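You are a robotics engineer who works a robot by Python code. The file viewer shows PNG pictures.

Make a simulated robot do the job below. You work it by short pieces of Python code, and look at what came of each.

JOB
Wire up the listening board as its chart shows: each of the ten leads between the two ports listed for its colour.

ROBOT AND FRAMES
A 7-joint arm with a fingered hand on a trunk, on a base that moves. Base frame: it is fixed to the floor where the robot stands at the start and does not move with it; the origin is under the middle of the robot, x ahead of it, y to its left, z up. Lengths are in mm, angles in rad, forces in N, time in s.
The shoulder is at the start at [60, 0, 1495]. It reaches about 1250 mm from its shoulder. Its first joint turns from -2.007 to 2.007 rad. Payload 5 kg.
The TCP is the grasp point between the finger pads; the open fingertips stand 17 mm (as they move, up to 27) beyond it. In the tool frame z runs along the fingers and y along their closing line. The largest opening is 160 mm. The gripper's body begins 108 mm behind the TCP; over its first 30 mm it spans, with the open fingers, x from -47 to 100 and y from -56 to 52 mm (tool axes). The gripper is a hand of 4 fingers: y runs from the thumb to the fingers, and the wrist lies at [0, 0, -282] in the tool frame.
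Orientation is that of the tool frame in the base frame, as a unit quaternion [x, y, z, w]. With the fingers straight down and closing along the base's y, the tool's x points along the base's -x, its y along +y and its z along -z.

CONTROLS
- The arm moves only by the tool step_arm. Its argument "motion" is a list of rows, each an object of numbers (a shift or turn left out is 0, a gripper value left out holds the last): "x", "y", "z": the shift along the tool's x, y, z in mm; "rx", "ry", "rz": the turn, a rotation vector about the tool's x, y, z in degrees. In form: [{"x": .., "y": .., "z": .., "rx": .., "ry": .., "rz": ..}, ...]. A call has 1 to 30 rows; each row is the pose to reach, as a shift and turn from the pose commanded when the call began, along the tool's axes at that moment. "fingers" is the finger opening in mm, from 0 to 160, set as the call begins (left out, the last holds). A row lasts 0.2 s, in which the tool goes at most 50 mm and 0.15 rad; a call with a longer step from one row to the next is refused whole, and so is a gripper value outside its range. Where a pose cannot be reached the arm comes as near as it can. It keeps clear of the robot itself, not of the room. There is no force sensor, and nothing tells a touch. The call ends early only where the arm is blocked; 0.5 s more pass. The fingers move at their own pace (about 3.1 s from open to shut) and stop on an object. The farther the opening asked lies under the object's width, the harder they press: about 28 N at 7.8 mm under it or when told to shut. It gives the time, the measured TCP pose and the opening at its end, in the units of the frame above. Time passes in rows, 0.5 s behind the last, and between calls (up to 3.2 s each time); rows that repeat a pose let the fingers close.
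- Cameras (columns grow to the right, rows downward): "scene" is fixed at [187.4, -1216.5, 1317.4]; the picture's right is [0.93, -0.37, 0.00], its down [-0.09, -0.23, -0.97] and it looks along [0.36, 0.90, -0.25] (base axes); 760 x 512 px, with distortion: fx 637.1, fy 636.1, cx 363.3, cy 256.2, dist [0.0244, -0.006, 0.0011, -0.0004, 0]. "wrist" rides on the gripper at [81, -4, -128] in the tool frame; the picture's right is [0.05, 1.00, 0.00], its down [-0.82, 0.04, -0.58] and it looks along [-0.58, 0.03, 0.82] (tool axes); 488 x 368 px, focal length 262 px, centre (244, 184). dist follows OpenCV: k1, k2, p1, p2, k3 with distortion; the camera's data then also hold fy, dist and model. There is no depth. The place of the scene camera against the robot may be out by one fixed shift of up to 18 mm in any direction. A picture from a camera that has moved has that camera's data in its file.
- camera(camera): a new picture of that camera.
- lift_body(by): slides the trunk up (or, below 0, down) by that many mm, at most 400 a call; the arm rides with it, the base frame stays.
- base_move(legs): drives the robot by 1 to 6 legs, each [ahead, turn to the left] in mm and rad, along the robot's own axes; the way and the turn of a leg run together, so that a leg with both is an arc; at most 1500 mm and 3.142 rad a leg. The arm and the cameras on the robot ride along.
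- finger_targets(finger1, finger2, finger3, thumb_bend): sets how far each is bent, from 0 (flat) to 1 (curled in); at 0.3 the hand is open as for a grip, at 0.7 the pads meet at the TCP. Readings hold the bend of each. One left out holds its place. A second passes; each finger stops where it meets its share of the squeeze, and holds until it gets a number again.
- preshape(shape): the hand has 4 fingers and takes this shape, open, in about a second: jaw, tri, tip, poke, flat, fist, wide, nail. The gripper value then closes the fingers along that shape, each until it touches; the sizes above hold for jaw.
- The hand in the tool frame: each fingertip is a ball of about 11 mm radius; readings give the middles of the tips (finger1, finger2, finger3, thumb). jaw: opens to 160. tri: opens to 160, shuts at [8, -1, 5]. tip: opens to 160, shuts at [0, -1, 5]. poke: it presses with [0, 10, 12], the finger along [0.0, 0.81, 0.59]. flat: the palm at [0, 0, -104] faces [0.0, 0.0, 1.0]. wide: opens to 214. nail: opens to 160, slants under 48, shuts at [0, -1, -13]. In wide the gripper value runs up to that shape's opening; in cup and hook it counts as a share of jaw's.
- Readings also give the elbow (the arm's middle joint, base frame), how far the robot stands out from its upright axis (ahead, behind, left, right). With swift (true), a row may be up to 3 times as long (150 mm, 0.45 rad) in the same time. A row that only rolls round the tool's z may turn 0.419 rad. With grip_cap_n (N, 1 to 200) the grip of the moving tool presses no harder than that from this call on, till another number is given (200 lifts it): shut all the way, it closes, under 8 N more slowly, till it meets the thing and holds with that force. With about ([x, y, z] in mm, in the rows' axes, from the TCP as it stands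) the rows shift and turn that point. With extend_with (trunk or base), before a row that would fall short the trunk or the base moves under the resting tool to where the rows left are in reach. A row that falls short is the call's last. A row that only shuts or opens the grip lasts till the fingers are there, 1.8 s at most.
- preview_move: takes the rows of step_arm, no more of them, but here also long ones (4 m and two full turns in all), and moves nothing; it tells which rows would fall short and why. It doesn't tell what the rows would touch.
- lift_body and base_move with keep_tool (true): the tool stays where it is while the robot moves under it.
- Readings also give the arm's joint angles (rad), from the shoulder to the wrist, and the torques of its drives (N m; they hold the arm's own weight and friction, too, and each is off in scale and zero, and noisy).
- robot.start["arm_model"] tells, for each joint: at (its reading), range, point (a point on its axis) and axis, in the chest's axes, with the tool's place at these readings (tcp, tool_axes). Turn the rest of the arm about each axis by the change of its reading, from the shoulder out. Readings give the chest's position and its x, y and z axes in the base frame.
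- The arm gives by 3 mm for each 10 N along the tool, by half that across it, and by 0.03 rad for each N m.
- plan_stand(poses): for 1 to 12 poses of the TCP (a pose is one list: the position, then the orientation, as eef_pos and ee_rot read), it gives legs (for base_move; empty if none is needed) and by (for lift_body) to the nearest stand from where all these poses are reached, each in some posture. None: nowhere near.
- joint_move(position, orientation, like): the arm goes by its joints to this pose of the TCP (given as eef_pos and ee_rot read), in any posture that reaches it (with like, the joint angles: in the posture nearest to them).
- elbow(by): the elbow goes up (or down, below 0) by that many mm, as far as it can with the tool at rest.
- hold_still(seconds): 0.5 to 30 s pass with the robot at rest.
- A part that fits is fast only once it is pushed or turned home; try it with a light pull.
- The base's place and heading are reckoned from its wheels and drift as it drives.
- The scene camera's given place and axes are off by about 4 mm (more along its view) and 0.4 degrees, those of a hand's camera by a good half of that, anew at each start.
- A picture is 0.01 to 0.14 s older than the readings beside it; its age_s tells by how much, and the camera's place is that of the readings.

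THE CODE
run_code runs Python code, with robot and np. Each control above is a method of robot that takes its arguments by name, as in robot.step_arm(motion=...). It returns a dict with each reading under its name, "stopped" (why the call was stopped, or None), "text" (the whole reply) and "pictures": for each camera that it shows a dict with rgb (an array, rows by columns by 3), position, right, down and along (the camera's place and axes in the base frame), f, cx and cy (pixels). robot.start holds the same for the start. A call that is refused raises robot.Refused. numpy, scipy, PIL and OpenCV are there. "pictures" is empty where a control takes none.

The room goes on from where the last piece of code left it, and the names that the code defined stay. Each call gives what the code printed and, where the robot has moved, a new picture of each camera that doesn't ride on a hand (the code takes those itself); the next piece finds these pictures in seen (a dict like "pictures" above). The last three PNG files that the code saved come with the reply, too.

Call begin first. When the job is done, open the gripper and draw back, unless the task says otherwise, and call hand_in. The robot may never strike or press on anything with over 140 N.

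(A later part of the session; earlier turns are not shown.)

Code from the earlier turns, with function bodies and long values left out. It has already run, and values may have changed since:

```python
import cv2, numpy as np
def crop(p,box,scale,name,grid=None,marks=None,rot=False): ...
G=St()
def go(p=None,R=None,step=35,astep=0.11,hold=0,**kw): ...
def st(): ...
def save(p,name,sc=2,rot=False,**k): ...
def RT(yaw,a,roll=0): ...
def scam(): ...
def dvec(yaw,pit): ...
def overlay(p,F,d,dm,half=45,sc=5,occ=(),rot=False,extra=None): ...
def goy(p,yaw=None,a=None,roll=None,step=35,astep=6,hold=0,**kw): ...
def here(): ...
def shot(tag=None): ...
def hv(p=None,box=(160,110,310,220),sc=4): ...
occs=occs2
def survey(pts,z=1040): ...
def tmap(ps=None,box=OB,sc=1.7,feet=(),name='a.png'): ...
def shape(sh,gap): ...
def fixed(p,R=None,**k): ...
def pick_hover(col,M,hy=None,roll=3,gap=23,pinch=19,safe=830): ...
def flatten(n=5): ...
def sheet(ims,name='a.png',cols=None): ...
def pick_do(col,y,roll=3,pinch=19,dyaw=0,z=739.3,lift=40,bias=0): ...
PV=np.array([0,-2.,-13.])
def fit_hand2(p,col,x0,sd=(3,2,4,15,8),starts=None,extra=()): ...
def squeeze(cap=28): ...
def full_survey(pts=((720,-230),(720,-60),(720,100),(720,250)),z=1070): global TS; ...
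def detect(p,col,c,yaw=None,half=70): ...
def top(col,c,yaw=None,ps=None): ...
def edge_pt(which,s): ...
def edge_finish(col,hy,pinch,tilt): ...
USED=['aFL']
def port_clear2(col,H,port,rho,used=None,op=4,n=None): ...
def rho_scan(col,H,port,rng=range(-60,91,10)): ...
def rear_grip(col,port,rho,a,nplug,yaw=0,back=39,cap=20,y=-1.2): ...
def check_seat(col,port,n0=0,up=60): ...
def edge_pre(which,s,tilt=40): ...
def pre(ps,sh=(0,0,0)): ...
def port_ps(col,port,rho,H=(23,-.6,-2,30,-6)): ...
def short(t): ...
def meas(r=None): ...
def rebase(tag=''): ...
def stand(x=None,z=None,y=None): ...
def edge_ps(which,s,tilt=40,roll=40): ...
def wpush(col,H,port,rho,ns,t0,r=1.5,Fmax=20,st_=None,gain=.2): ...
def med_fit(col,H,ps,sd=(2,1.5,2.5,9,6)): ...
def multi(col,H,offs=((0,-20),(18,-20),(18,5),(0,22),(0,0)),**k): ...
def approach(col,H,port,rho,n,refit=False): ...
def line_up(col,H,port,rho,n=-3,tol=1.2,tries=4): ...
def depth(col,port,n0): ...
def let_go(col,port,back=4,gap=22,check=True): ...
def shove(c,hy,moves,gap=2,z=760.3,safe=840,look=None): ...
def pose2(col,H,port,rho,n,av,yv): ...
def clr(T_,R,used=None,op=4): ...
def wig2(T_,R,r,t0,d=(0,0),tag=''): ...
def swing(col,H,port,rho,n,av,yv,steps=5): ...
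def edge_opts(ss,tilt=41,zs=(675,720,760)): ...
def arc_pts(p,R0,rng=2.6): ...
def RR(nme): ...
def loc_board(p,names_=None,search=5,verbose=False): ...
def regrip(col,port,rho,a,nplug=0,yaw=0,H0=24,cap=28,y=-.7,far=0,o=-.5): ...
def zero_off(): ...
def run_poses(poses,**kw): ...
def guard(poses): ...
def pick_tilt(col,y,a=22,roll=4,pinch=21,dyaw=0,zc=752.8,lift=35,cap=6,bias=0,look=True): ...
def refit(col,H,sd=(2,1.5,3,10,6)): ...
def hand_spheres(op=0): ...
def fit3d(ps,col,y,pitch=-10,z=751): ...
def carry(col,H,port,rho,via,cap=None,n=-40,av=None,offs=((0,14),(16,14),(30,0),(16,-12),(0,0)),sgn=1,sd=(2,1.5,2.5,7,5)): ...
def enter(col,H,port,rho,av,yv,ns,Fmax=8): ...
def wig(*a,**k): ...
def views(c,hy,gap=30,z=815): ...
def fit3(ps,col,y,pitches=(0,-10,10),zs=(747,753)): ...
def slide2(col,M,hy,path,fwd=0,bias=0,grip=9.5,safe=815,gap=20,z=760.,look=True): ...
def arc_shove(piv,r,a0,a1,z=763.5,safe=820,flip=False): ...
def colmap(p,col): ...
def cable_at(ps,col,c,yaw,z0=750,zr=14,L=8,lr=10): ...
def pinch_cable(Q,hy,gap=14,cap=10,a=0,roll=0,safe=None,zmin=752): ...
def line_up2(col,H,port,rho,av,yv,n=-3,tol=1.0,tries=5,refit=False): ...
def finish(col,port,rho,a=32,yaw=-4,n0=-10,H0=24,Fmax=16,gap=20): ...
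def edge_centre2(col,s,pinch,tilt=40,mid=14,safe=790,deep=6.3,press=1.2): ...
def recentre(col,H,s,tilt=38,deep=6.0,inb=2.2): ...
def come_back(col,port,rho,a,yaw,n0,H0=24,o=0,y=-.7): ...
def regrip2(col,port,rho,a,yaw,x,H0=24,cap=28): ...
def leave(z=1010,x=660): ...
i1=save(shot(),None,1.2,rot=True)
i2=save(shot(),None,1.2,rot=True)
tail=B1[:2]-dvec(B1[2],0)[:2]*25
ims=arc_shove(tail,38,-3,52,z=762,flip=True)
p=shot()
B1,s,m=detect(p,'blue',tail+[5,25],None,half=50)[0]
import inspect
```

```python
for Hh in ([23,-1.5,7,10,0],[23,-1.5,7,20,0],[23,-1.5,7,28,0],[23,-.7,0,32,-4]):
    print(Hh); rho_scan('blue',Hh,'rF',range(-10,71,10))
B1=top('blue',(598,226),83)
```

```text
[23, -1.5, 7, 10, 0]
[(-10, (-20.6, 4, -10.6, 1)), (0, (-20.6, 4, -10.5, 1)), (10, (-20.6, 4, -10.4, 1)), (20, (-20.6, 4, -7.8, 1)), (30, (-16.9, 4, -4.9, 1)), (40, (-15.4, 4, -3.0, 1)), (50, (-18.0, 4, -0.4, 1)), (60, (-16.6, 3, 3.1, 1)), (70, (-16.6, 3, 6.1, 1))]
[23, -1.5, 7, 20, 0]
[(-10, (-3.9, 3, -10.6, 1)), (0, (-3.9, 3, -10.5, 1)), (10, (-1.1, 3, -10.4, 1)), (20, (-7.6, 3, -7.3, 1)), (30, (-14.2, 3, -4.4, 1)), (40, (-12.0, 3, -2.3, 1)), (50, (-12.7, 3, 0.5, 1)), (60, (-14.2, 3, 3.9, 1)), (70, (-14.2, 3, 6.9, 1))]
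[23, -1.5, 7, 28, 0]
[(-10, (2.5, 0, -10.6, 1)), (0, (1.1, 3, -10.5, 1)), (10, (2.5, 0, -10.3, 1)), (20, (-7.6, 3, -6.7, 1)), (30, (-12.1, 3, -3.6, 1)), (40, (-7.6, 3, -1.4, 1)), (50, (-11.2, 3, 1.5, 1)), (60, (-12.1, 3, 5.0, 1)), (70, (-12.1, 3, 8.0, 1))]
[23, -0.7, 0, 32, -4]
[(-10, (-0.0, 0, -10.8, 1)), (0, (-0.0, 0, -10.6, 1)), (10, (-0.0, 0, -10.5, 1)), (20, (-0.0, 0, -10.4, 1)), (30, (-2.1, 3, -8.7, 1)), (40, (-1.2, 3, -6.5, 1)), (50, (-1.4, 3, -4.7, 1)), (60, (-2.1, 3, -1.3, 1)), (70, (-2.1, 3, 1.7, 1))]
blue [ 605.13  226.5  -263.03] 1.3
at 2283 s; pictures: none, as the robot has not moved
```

```python
G.mode='nail'
for Hh in ([23,-1.5,7,10,0],[23,-1.5,7,20,0],[23,-1.5,7,28,0],[23,-.7,0,32,-4],[24,-.7,0,38,-7]):
    print(Hh); rho_scan('blue',Hh,'rF',range(-10,71,10))
B1=np.array([605.1,226.5,97.])
goy([640,200,900],-90,0,0); st()
print(pre([(np.array([620,205,830.]),RT(y,0,3)) for y in np.linspace(-80,95,20)]))
```

```text
[23, -1.5, 7, 10, 0]
[(-10, (-20.6, 4, -10.5, 1)), (0, (-20.6, 4, -8.2, 1)), (10, (-20.6, 4, -2.3, 1)), (20, (-20.6, 4, 3.5, 1)), (30, (-16.9, 4, 8.7, 1)), (40, (-15.4, 4, 13.2, 1)), (50, (-18.0, 4, 16.9, 1)), (60, (-16.6, 3, 20.3, 1)), (70, (-16.6, 3, 23.0, 1))]
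[23, -1.5, 7, 20, 0]
[(-10, (-3.9, 3, -10.5, 1)), (0, (-3.9, 3, -8.3, 1)), (10, (-1.1, 3, -2.3, 1)), (20, (-7.6, 3, 3.5, 1)), (30, (-14.2, 3, 8.7, 1)), (40, (-12.0, 3, 13.2, 1)), (50, (-12.7, 3, 17.0, 1)), (60, (-14.2, 3, 20.3, 1)), (70, (-14.2, 3, 23.1, 1))]
[23, -1.5, 7, 28, 0]
[(-10, (3.6, 3, -10.5, 1)), (0, (1.1, 3, -8.3, 1)), (10, (3.7, 3, -2.4, 1)), (20, (-7.6, 3, 3.4, 1)), (30, (-12.1, 3, 8.7, 1)), (40, (-7.6, 3, 13.3, 1)), (50, (-11.2, 3, 17.1, 1)), (60, (-12.1, 3, 20.4, 1)), (70, (-12.1, 3, 23.1, 1))]
[23, -0.7, 0, 32, -4]
[(-10, (7.2, 0, -10.6, 1)), (0, (7.2, 0, -10.5, 1)), (10, (7.2, 0, -9.2, 1)), (20, (3.1, 3, -3.5, 1)), (30, (-2.1, 3, 1.8, 1)), (40, (-1.2, 3, 6.4, 1)), (50, (-1.4, 3, 10.3, 1)), (60, (-2.1, 3, 13.4, 1)), (70, (-2.1, 3, 16.1, 1))]
[24, -0.7, 0, 38, -7]
[(-10, (6.4, 0, -10.4, 1)), (0, (6.4, 0, -10.4, 1)), (10, (6.4, 0, -9.3, 1)), (20, (6.4, 0, -3.5, 1)), (30, (6.4, 0, 1.8, 1)), (40, (6.4, 0, 6.5, 1)), (50, (7.0, 0, 10.4, 1)), (60, (7.7, 3, 13.5, 1)), (70, (7.7, 3, 16.2, 1))]
t 2287.5 pos [641.4 199.6 900. ] err [-0.29  0.9  -0.18] rerr(deg) [ 0.   -0.16  0.08] gap 214.2 q [-0.105, 0.45, 0.281, 1.211, -0.122, 1.494, 0.367]
ok
at 2287 s; pictures: scene
```

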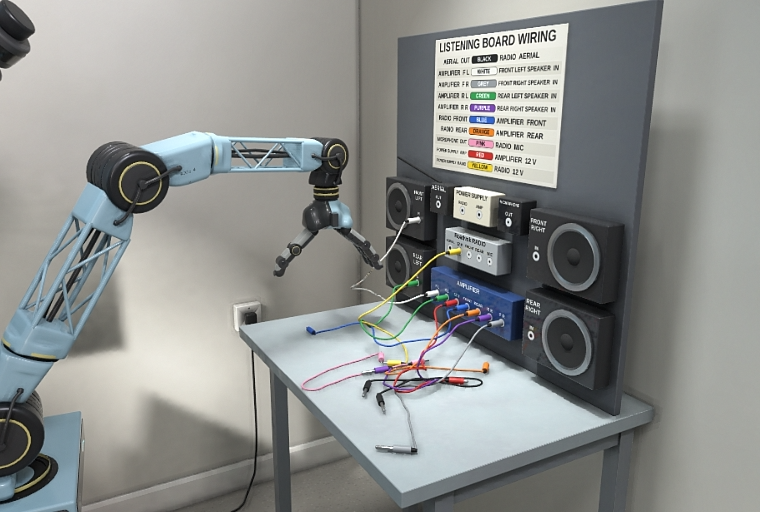

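```python
shape('nail',23); goy([610,215,850],60,0,3)
y,s,im,p=pick_hover('blue',B1,hy=95,pinch=20); st(); sheet([im,save(p,None,1.4,rot=True)])
```

```text
hover blue [604.01 227.44  97.04] 0.82 moved [-1.09  0.94]
t 2302.4 pos [604.9 222.7 766.9] err [0.46 2.62 0.8 ] rerr(deg) [ 0.21  0.01 -0.06] gap 22.9 q [0.279, 0.6, 0.922, 1.492, -0.454, 1.333, -2.543]
at 2302 s; pictures: scene, a.png
```

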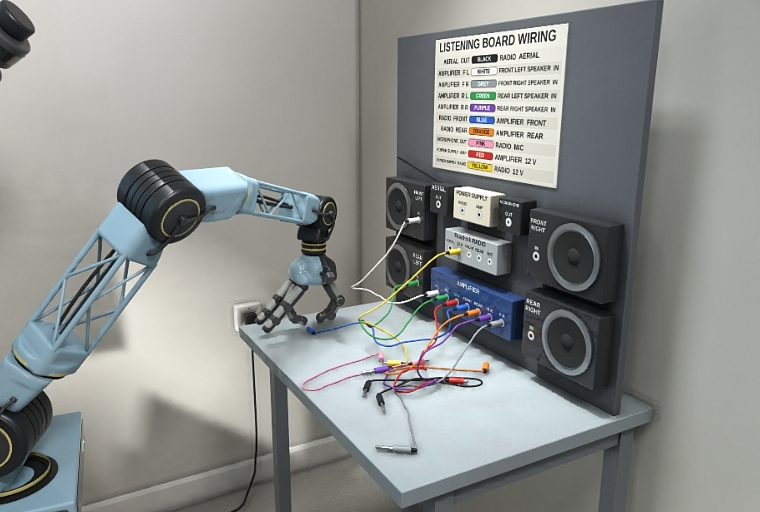

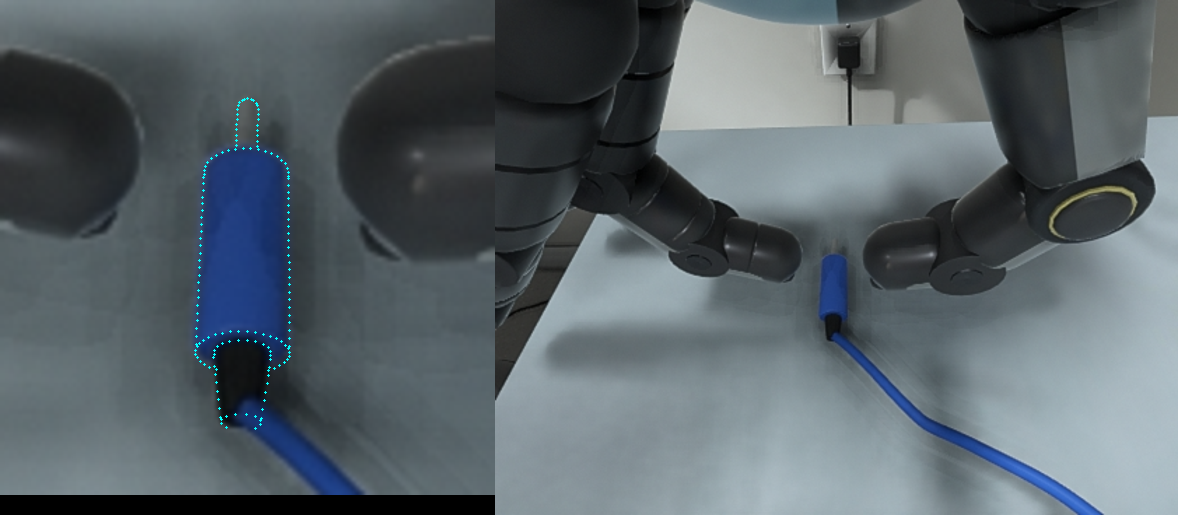

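```python
h,s,im=pick_do('blue',y,pinch=20); sheet([im,save(shot(),None,1.4,rot=True)])
edge_opts([70,100,130,160],zs=(700,725,742))
```

```text
down [ 0.68  0.76 -0.4 ] [ -0.47 -33.09   8.89 -17.67   0.13   0.26   0.26]
nail gap 4.8 bend [0.26, 0.74, 0.26, 0.59] tips [[30.2, 95.6, 4.1], [0.5, 11.6, -12.3], [-30.9, 96.2, 3.8], [-0.3, -17.2, -14.0]]
inhand [-8.62 -1.82  4.24 -5.05 -0.16] 1.21
700 [(70, '2,3,4,5,6,7,8,9,10,11,12,13,14,15,16,17,18,19P'), (100, '2,3,4,5,6,7,8,9,10,11,12,13,14,15,16,17,18,19P'), (130, '2,3,4,5,6,7,8,9,10,11,12,13,14,15,16,17,18,19P'), (160, '2,3,4,5,6,7,8,9,10,11,12,13,14,15,16,17,18,19P')]
725 [(70, '2,3,4,5,6,7,8,9,10,11,12,13,14,15,16,17,18,19P'), (100, '2,3,4,5,6,7,8,9,10,11,12,13,14,15,16,17,18,19P'), (130, '2,3,4,5,6,7,8,9,10,11,12,13,14,15,16,17,18,19P'), (160, '2,3,4,5,6,7,8,9,10,11,12,13,14,15,16,17,18,19P')]
742 [(70, '2,3,4,5,6,7,8,9,10,11,12,13,14,15,16,17,18,19P'), (100, '2,3,4,5,6,7,8,9,10,11,12,13,14,15,16,17,18,19P'), (130, '2,3,4,5,6,7,8,9,10,11,12,13,14,15,16,17,18,19P'), (160, '2,3,4,5,6,7,8,9,10,11,12,13,14,15,16,17,18,19P')]
at 2310 s; pictures: scene, a.png
```

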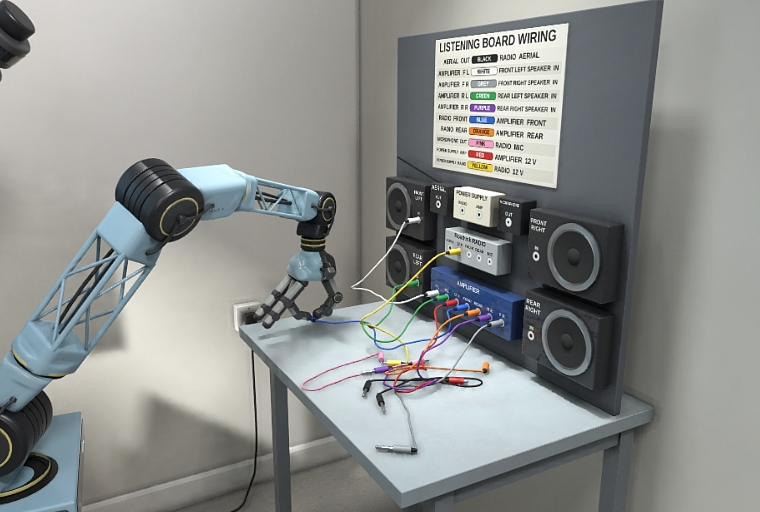

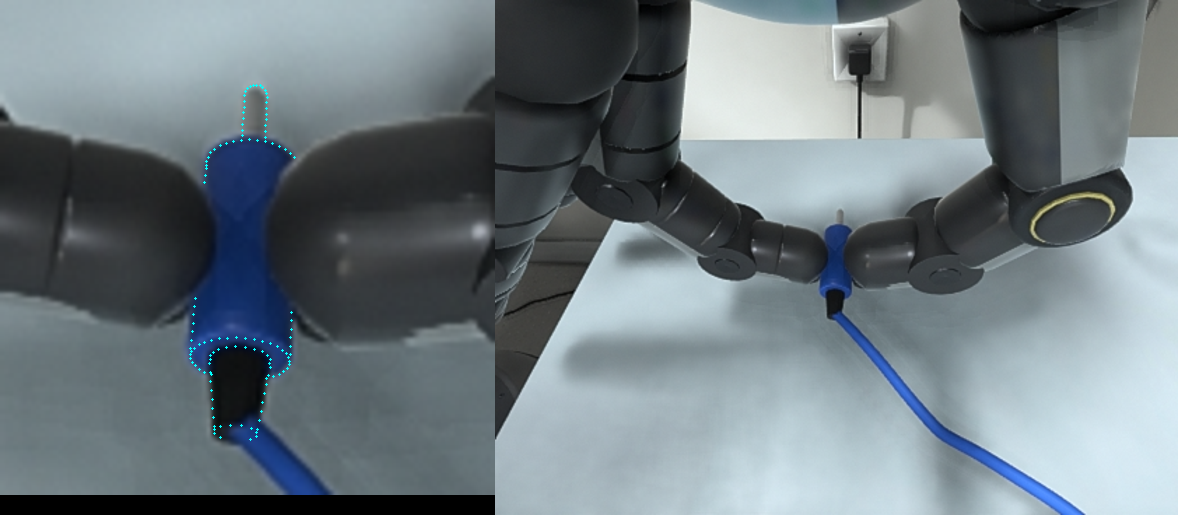

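```python
goy([590,190,800],80,0,3,step=12); goy([560,150,800],0,0,3,step=12); i1=save(shot(),None,1.2,rot=True); goy([540,110,800],-83,0,10,step=12); st()
sheet([i1,save(shot(),None,1.2,rot=True)])
edge_opts([70,100,130,160],zs=(700,725,742))
```

```text
t 2318.3 pos [540.6 108.6 800.4] err [-0.15  0.84 -0.2 ] rerr(deg) [-0.04 -0.32  0.16] gap 128.9 q [0.159, 0.14, 0.387, 1.871, -0.086, 0.963, 0.14]
700 [(70, '8,9,10,11,12,13,14,15,16,17,18,19B'), (100, '8,9,10,11,12,13,14,15,16,17,18,19B'), (130, '9,10B'), (160, '9,10B')]
725 [(70, 'ok'), (100, 'ok'), (130, 'ok'), (160, 'ok')]
742 [(70, 'ok'), (100, 'ok'), (130, 'ok'), (160, 'ok')]
at 2318 s; pictures: scene, a.png
```

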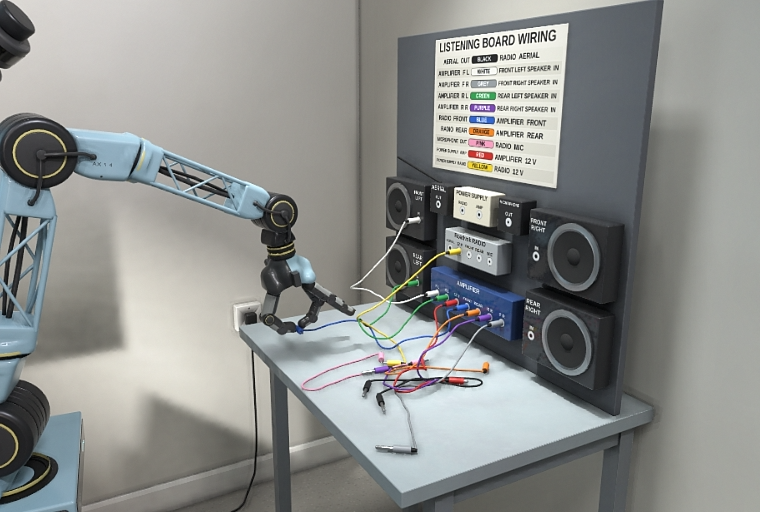

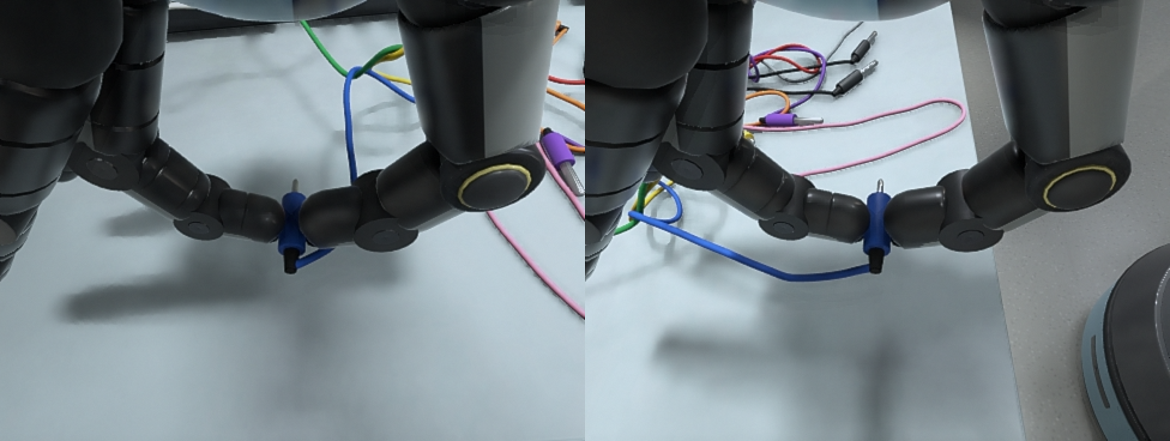

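```python
goy([500,60,785],-83,0,20,step=8); goy([470,48,780],step=6,hold=2); st()
s_=scam(); sheet([save(shot(),None,1.4,rot=True),crop(s_,(250,250,520,420),3,None)])
```

```text
t 2322.2 pos [470.7  49.4 780. ] err [ 0.35  2.89 -0.8 ] rerr(deg) [ 0.06  0.03 -0.32] gap 128.8 q [0.237, -0.084, 0.311, 2.183, 0.066, 0.691, -0.084]
at 2322 s; pictures: scene, a.png
```

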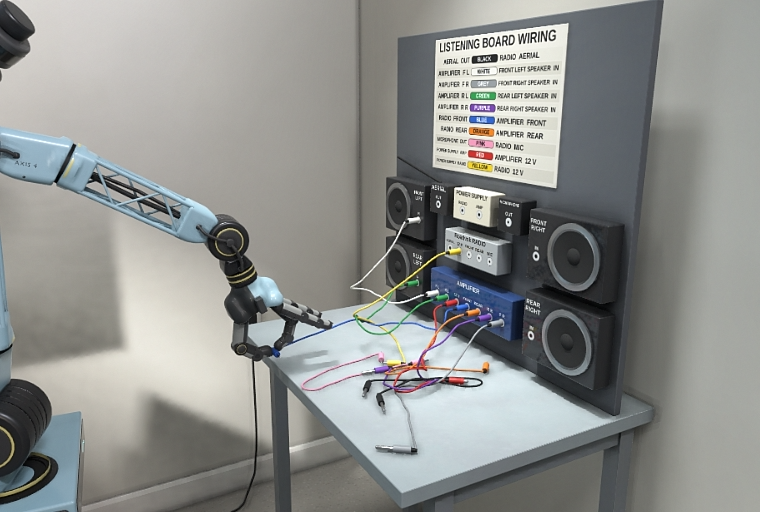

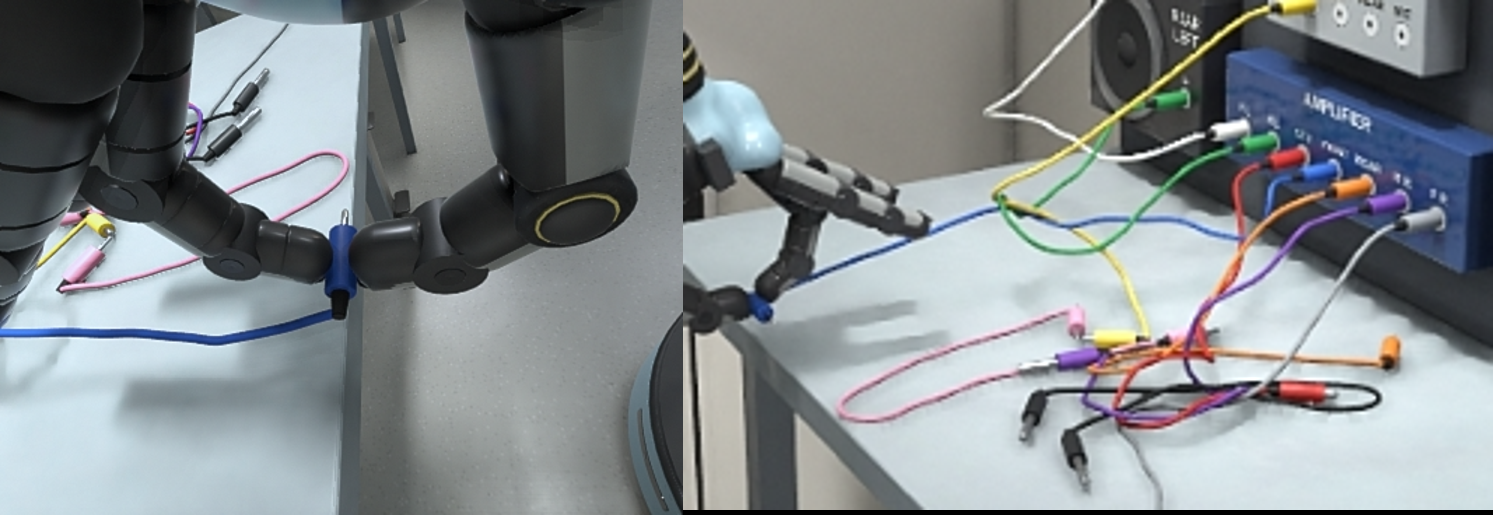

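```python
H,ims=edge_centre2('blue',85,22,tilt=42,mid=20,safe=780,deep=5.5); sheet(ims,cols=4)
```

```text
edge scan [0.6 0.  0.8 0.8 0.8 0.  0.8 0.8 0.8]
press -1.7
eased -0.5 12.1
gap 9.2
tilted -0.8
inhand [23.35 -0.63 -0.71 17.13 -6.54] 1.35 | alt []
at 2340 s; pictures: scene, a.png
```

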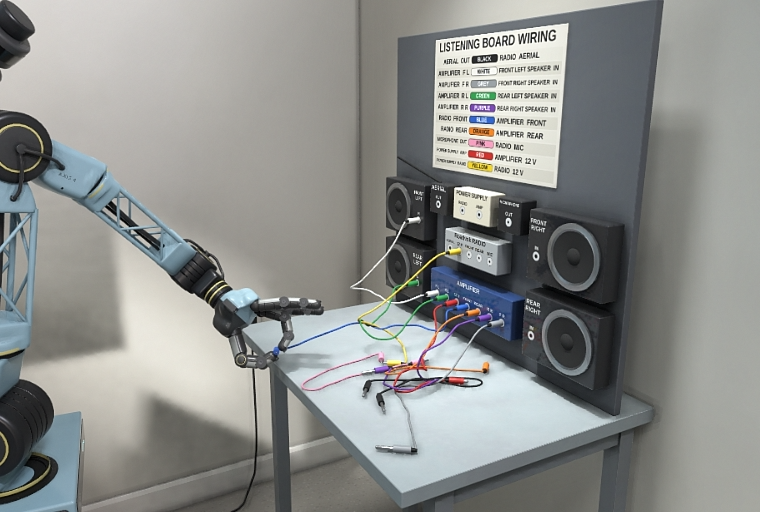

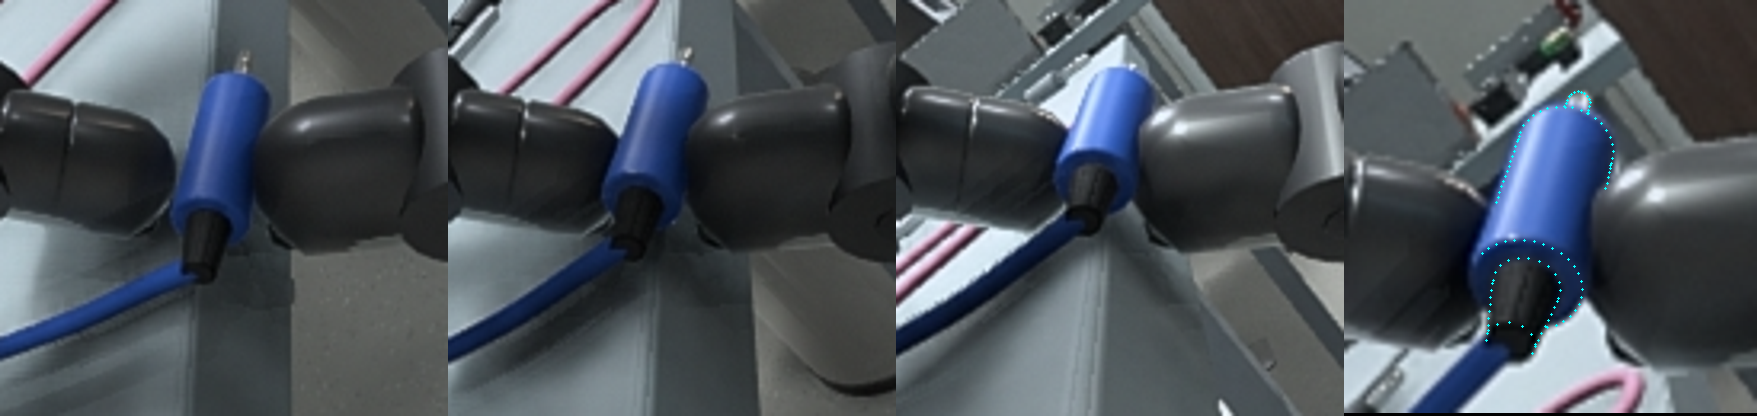

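```python
def edge_pitch(col,H,s,tilt=43,deep=5.0,cap=2.5,inb=.8,cap2=10):
    E,hy=edge_pt('F',s); hy+=360*round((G.yaw-hy)/360); R0=RT(hy,0,40); zt=R0.apply([0,0,1]); yt=R0.apply([0,1,0]); E=E+yt*inb; a0=H[3]+4; R=RT(hy,a0,40); ims=[]
    goy(E-zt*(26+H[2])-R.apply(PV),hy,a0,40,step=8,astep=4,hold=2); goy(E-zt*(13+H[2])-R.apply(PV),step=6,hold=2)
    Cw=E-zt*(deep+H[2]); fixed(Cw-R.apply(PV),step=3,hold=2); print('press',round((meas()[0]-G.p-G.off)@zt,1))
    go(fingers=0,grip_cap_n=cap,hold=2); print('gap',G.last['finger_gap']); ims.append(hv(box=(170,110,310,240),sc=3.2))
    ps=[(Cw-RT(hy,a,40).apply(PV)-G.off,RT(hy,a,40)) for a in np.linspace(a0,tilt,9)[1:]]; run_poses(ps+[ps[-1]]*2); G.a=tilt
    print('tilted',round((meas()[0]-G.p-G.off)@zt,1)); ims.append(hv(box=(170,110,310,240),sc=3.2))
    go(fingers=0,grip_cap_n=cap2,hold=4); print('gap',G.last['finger_gap']); ims.append(hv(box=(170,110,310,240),sc=3.2))
    go(G.p-zt*14,step=5); go(G.p+[0,0,35],step=10); flatten()
    p=shot(); G.tips=p['tips']; H,s_,m=fit_hand2(p,col,[H[0],-1,0,tilt-12,-4],sd=(3,2,3,14,8))
    return H,ims+[overlay(p,*m,half=45,sc=4.6,occ=occs(p),rot=True)]
H,ims=edge_pitch('blue',H,85); sheet(ims,cols=4)
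```

```text
press -1.1
gap 10.0
tilted -0.3
gap 9.1
inhand [24.06 -0.36 -1.66 23.25 -6.25] 1.21 | alt [(np.float64(1.2), [25.7, -0.1, -0.6, 23.6, -5.8])]
at 2355 s; pictures: scene, a.png
```

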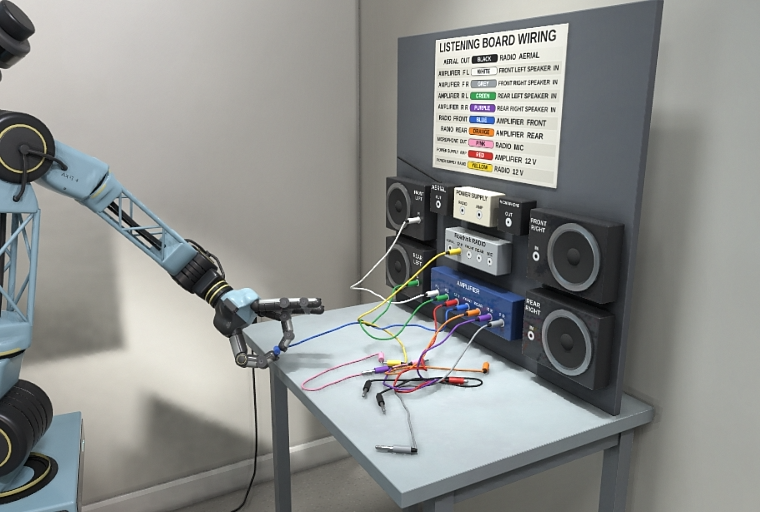

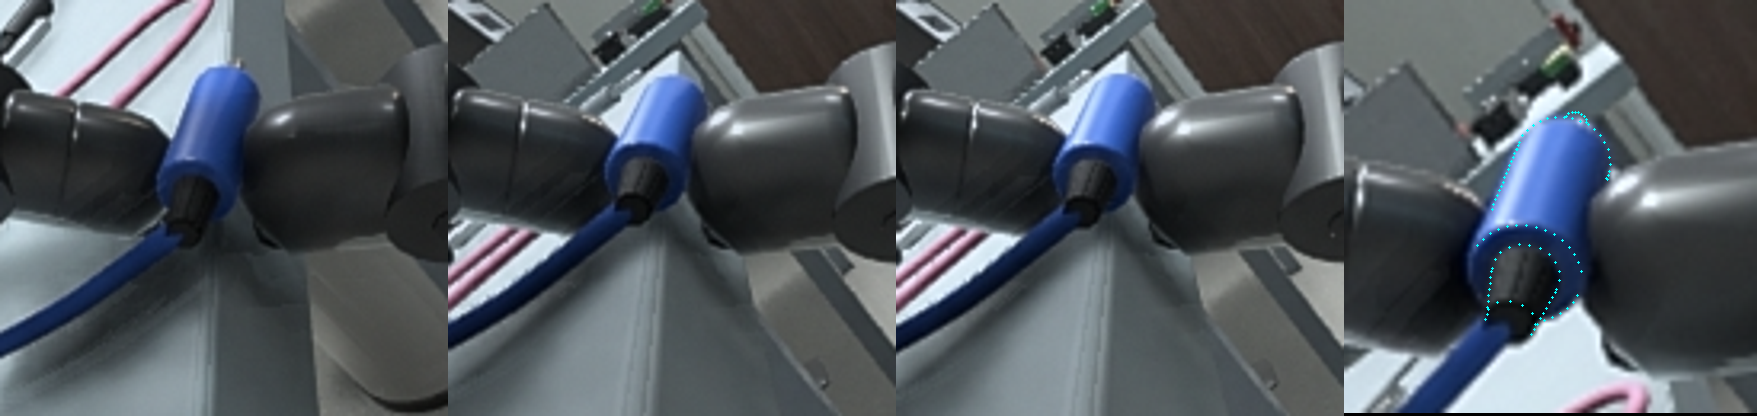

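```python
goy(here()+[45,0,30],a=22,roll=18,step=12); squeeze(14)
goy([600,35,850],-50,25,20,step=12); stand(z=780)
H=np.array([24.5,-.4,-1.2,23.3,-6.2])
for av,yv,n in ((23,-6,3),(30,-6,3),(34,-6,3),(34,-6,9),(36,-6,14)):
    print(av,yv,n,[(r,clr(*pose2('blue',H,'rF',r,n,av,yv))) for r in (20,30,40)])
print(pre(port_ps('blue','rF',32,H=(24,-.4,-1,34,-6))))
goy([690,10,940],-5,30,28,step=12); st()
s_=scam(); sheet([save(shot(),None,1.4,rot=True),crop(s_,(280,180,550,420),2.2,None)])
```

```text
gap 7.2
fingers gap 130.9 bend [0.0, 0.73, 0.0, 0.59] tips [[29.9, 126.6, -15.6], [-0.1, 13.4, -11.8], [-30.0, 125.2, -15.1], [0.7, -17.5, -14.2]]
trunk kept to [-0.2 -0.  -0.7] [ 0.02 -0.3   0.04] [-102.6, -1.1, 0.001] 777.3 None
23 -6 3 [(20, (14.9, 3, -0.3)), (30, (12.3, 3, 4.3)), (40, (12.3, 3, 7.8))]
30 -6 3 [(20, (17.5, 0, -5.0)), (30, (13.9, 3, 0.3)), (40, (13.9, 3, 3.7))]
34 -6 3 [(20, (17.5, 0, -7.5)), (30, (14.7, 3, -2.3)), (40, (14.7, 3, 1.4))]
34 -6 9 [(20, (11.5, 0, -8.1)), (30, (8.7, 3, -5.3)), (40, (8.7, 3, -1.1))]
36 -6 14 [(20, (6.4, 0, -10.4)), (30, (4.1, 3, -7.1)), (40, (4.1, 3, -2.5))]
ok
t 2368.0 pos [690.9   8.2 940. ] err [ 0.03  0.19 -1.18] rerr(deg) [0.21 0.09 0.  ] gap 130.9 q [0.483, 0.215, 0.386, 1.695, 0.534, 0.771, -1.773]
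at 2368 s; pictures: scene, a.png
```

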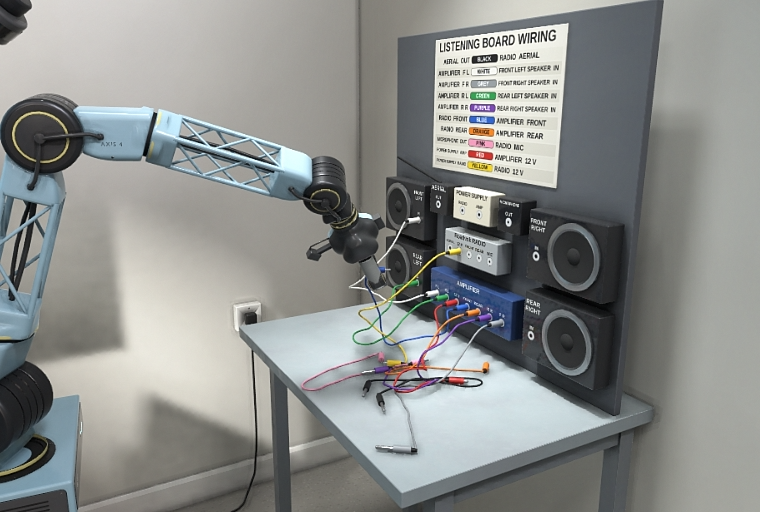

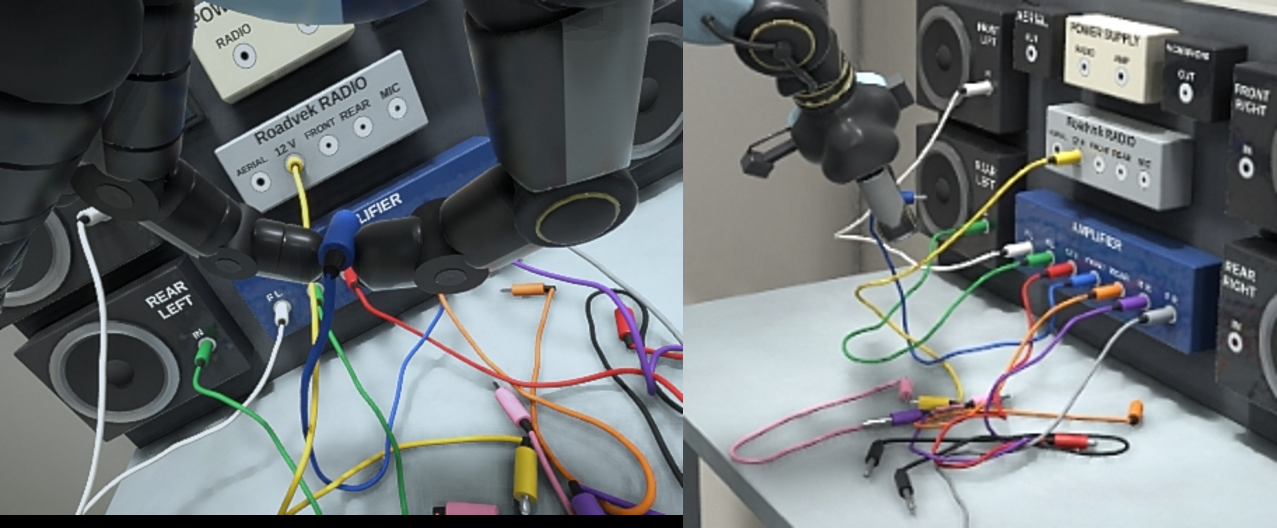

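```python
squeeze(20)
H,ims=carry('blue',H,'rF',35,[],av=24)
for av,yv,n in ((H[3],H[4],3),(H[3],H[4],14),(H[3]+3,H[4],14)):
    print(round(av),round(yv),n,[(r,clr(*pose2('blue',H,'rF',r,n,av,yv))) for r in (30,35,40)])
sheet(ims)
```

```text
gap 6.4
fingers gap 130.8 bend [0.01, 0.74, 0.0, 0.59] tips [[30.1, 125.5, -15.8], [-0.2, 12.3, -12.6], [-29.7, 127.3, -17.7], [0.7, -17.5, -14.2]]
t 2374.7 pos [837.1  -3.7 955.7] err [-0.28  0.83 -2.17] rerr(deg) [ 0.15 -0.02 -0.13] gap 130.7 q [0.4, 0.684, 0.375, 0.976, 0.496, 1.244, -1.89]
inhand [23.56 -0.24 -1.98 24.59 -4.8 ] 1.06 | alt [(np.float64(1.01), [26.1, -0.0, -1.1, 25.0, -4.6])]
25 -5 3 [(30, (8.8, 3, 2.0)), (35, (8.8, 3, 3.9)), (40, (8.8, 3, 5.8))]
25 -5 14 [(30, (-2.2, 3, -0.1)), (35, (-2.2, 3, 2.3)), (40, (-2.2, 3, 4.5))]
28 -5 14 [(30, (-1.5, 3, -2.0)), (35, (-1.5, 3, 0.4)), (40, (-1.5, 3, 2.5))]
at 2379 s; pictures: scene, a.png
```

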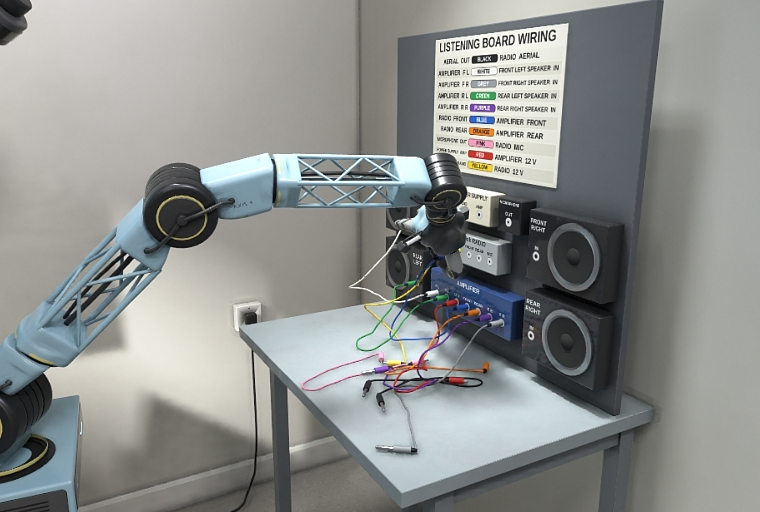

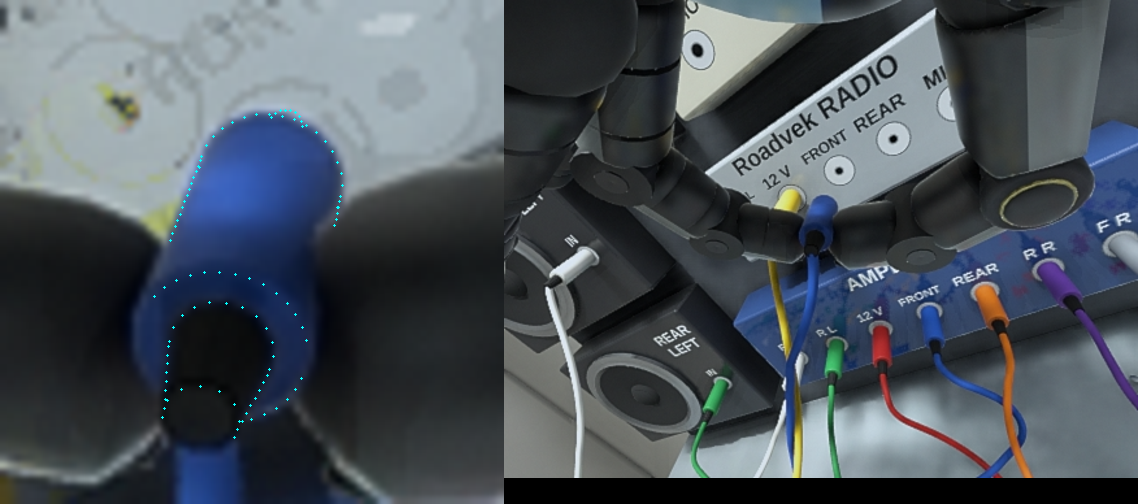

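```python
rho=36; av=H[3]+1; yv=-6
H,tb,im=line_up2('blue',H,'rF',rho,av,yv)
t0,n,im2=enter('blue',H,'rF',rho,av,yv,[0,2,4,6,8,10]); sheet([im,im2])
```

```text
loc {'a12': 37, 'aF': 35, 'aFL': 13, 'aR': 36, 'aRL': 35, 'aRR': 36, 'rF': 37, 'rMic': 16, 'rR': 46, 'sFL': 38} [0.61 0.9  1.11] [-0.05  0.03 -0.08] mad 0.11
tip n,l,u [-8.92  0.15  0.22] dir deg [0.31 1.85] hand off [-0.28  1.31 -1.13]
loc {'a12': 37, 'aF': 35, 'aFL': 14, 'aR': 35, 'aRL': 35, 'aRR': 34, 'rAer': 14, 'rF': 36, 'rMic': 9, 'rR': 48, 'sFL': 39} [ 0.29 -0.91  0.19] [-0.06 -0.02 -0.11] mad 0.08
tip n,l,u [-3.13  0.07  1.13] dir deg [0.28 1.89] hand off [-0.34  1.43 -0.21]
loc {'a12': 35, 'aF': 34, 'aFL': 17, 'aR': 35, 'aRL': 34, 'aRR': 36, 'rAer': 14, 'rF': 34, 'rMic': 16, 'rR': 46, 'sFL': 39} [0.43 1.2  0.7 ] [-0.05 -0.   -0.01] mad 0.1
tip n,l,u [-3.23 -0.14  0.26] dir deg [0.24 1.95] hand off [-0.45  1.37 -0.18]
0 lag [-0.8  0.9 -1. ] F [ 0. -1. -2.]
2 lag [-0.3 -0.7  0.2] F [ 0. -1.  0.]
4 lag [-0.6 -1.2 -0.5] F [ 0. -1.  1.]
6 lag [-1.5  0.3 -1.5] F [ 0. -1.  0.]
8 lag [ 0.4 -1.4 -1.2] F [ 4. -1. -0.]
10 lag [-0.7 -0.5 -0.7] F [ 1. -1. -1.]
at 2392 s; pictures: scene, a.png
```

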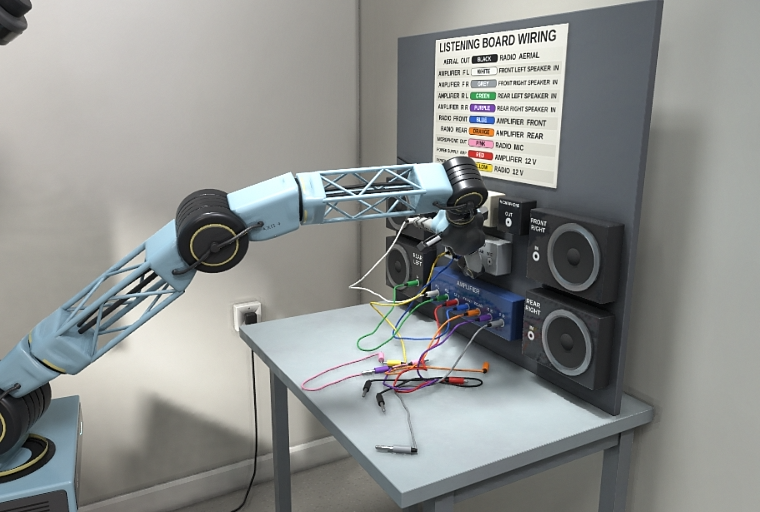

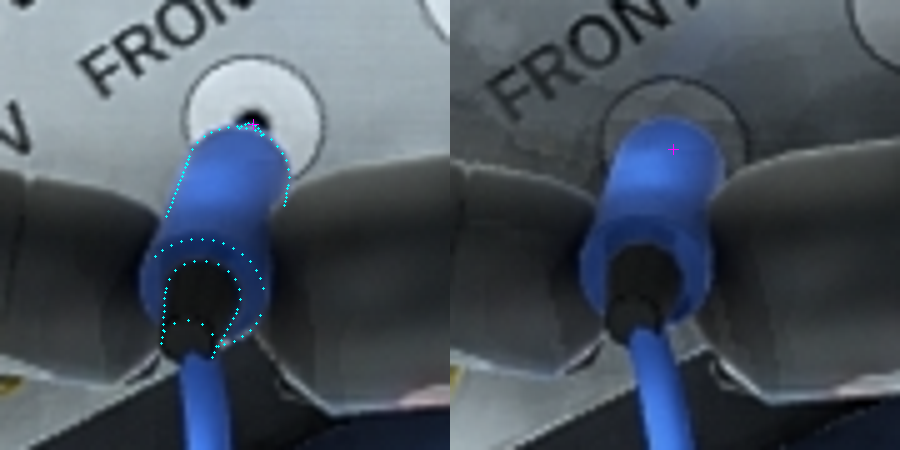

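```python
for n in (12,13.5):
    e,F=wig2(*pose2('blue',H,'rF',rho,n,av,yv),1.0,t0,tag=n)
    if F[0]>10: break
print(port_clear2('blue',[24,-.7,-.5,36,-6],'rF',40))
ims=finish('blue','rF',40,a=36,yaw=-6,n0=-4); sheet(ims)
```

```text
12 lag [-0.7 -1.   0. ] F [ 4. -2.  1.]
13.5 lag [-1.6  0.3 -1. ] F [ 7. -3.  3.]
(5.3, 3, 5.9, 1)
depth [-7.37  0.21 -0.1  -1.56  1.65] 0.98
clear (5.3, 3, 5.9, 1)
loc {'a12': 37, 'aF': 35, 'aFL': 29, 'aR': 35, 'aRL': 36, 'aRR': 33, 'r12': 10, 'rAer': 48, 'rF': 32, 'rMic': 23, 'rR': 45, 'sFL': 39} [0.85 0.79 1.06] [-0.03 -0.1  -0.08] mad 0.11
gap 7.8 [-1.4  0.1  0.5]
9.4 lag [-1.4 -1.6 -0. ] F [5. 0. 2.]
12.4 lag [-1.6 -0.8 -0.3] F [ 9. -1.  2.]
15.4 lag [-1.6 -1.1 -0.5] F [ 7. -0.  1.]
16.7 lag [-2.2 -0.4 -0.9] F [9. 0. 1.]
18.7 lag [-3.9 -0.4 -0.9] F [13. -1.  3.]
20.7 lag [-5.7  0.1 -1.1] F [17. -0.  3.]
at 2418 s; pictures: scene, a.png
```

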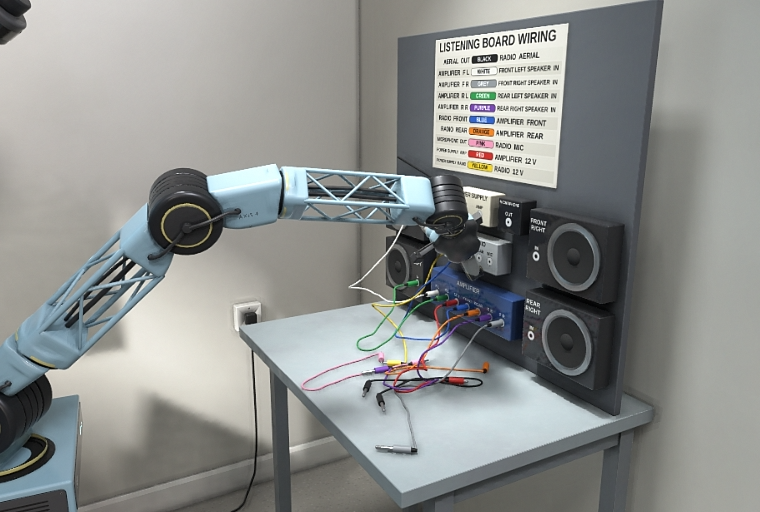

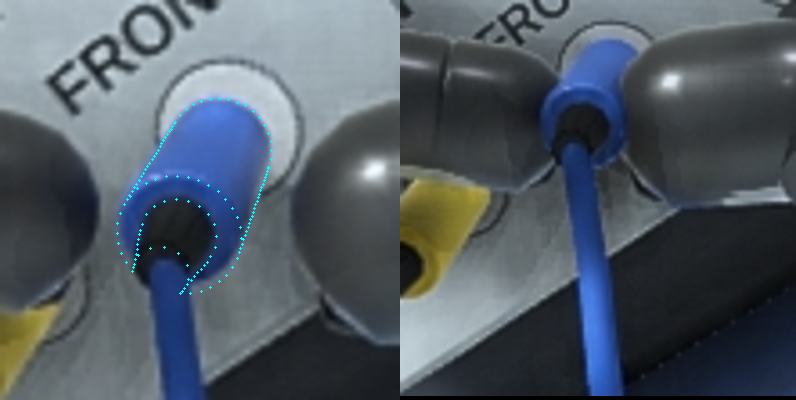

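```python
x,ims=let_go('blue','rF',back=5); sheet(ims)
```

```text
loc {'a12': 34, 'aF': 33, 'aR': 34, 'aRL': 33, 'aRR': 35, 'aer': 48, 'psA': 48, 'psR': 11, 'r12': 29, 'rAer': 47, 'rF': 31, 'rMic': 12} [ 0.11  0.93 -0.46] [-0.   -0.03 -0.06] mad 0.08
loc {'a12': 36, 'aF': 33, 'aFR': 37, 'aR': 36, 'aRR': 35, 'aer': 48, 'mic': 48, 'psA': 48, 'r12': 30, 'rAer': 47, 'rF': 33, 'rR': 35} [ 0.4  -0.3   0.36] [ 0.02 -0.05 -0.06] mad 0.09
seat [ 0.4   0.14  0.01 -0.78  0.47] 1.15
at 2425 s; pictures: scene, a.png
```

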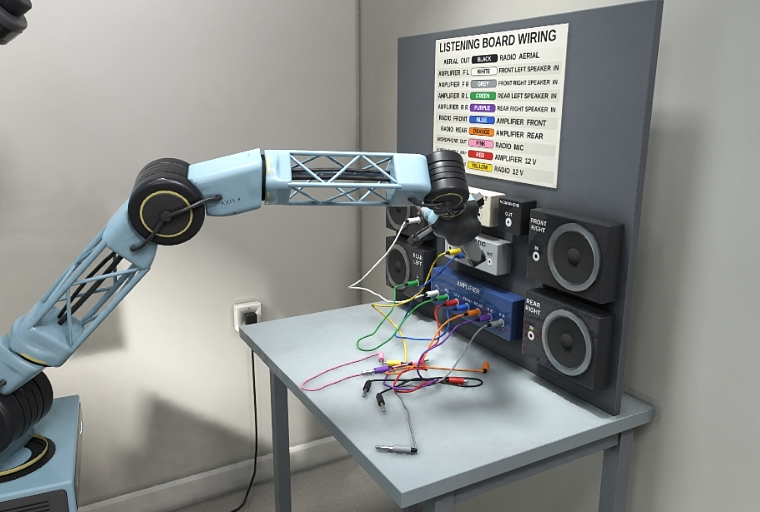

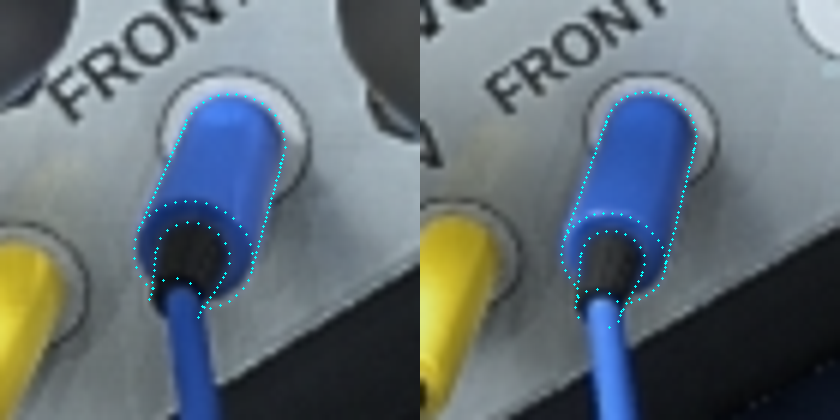

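```python
USED.append('rF'); leave(); full_survey(); tmap()
s_=scam(); crop(s_,(280,230,560,470),4,'b.png')
```

```text
at 2446 s; pictures: scene, a.png, b.png
```

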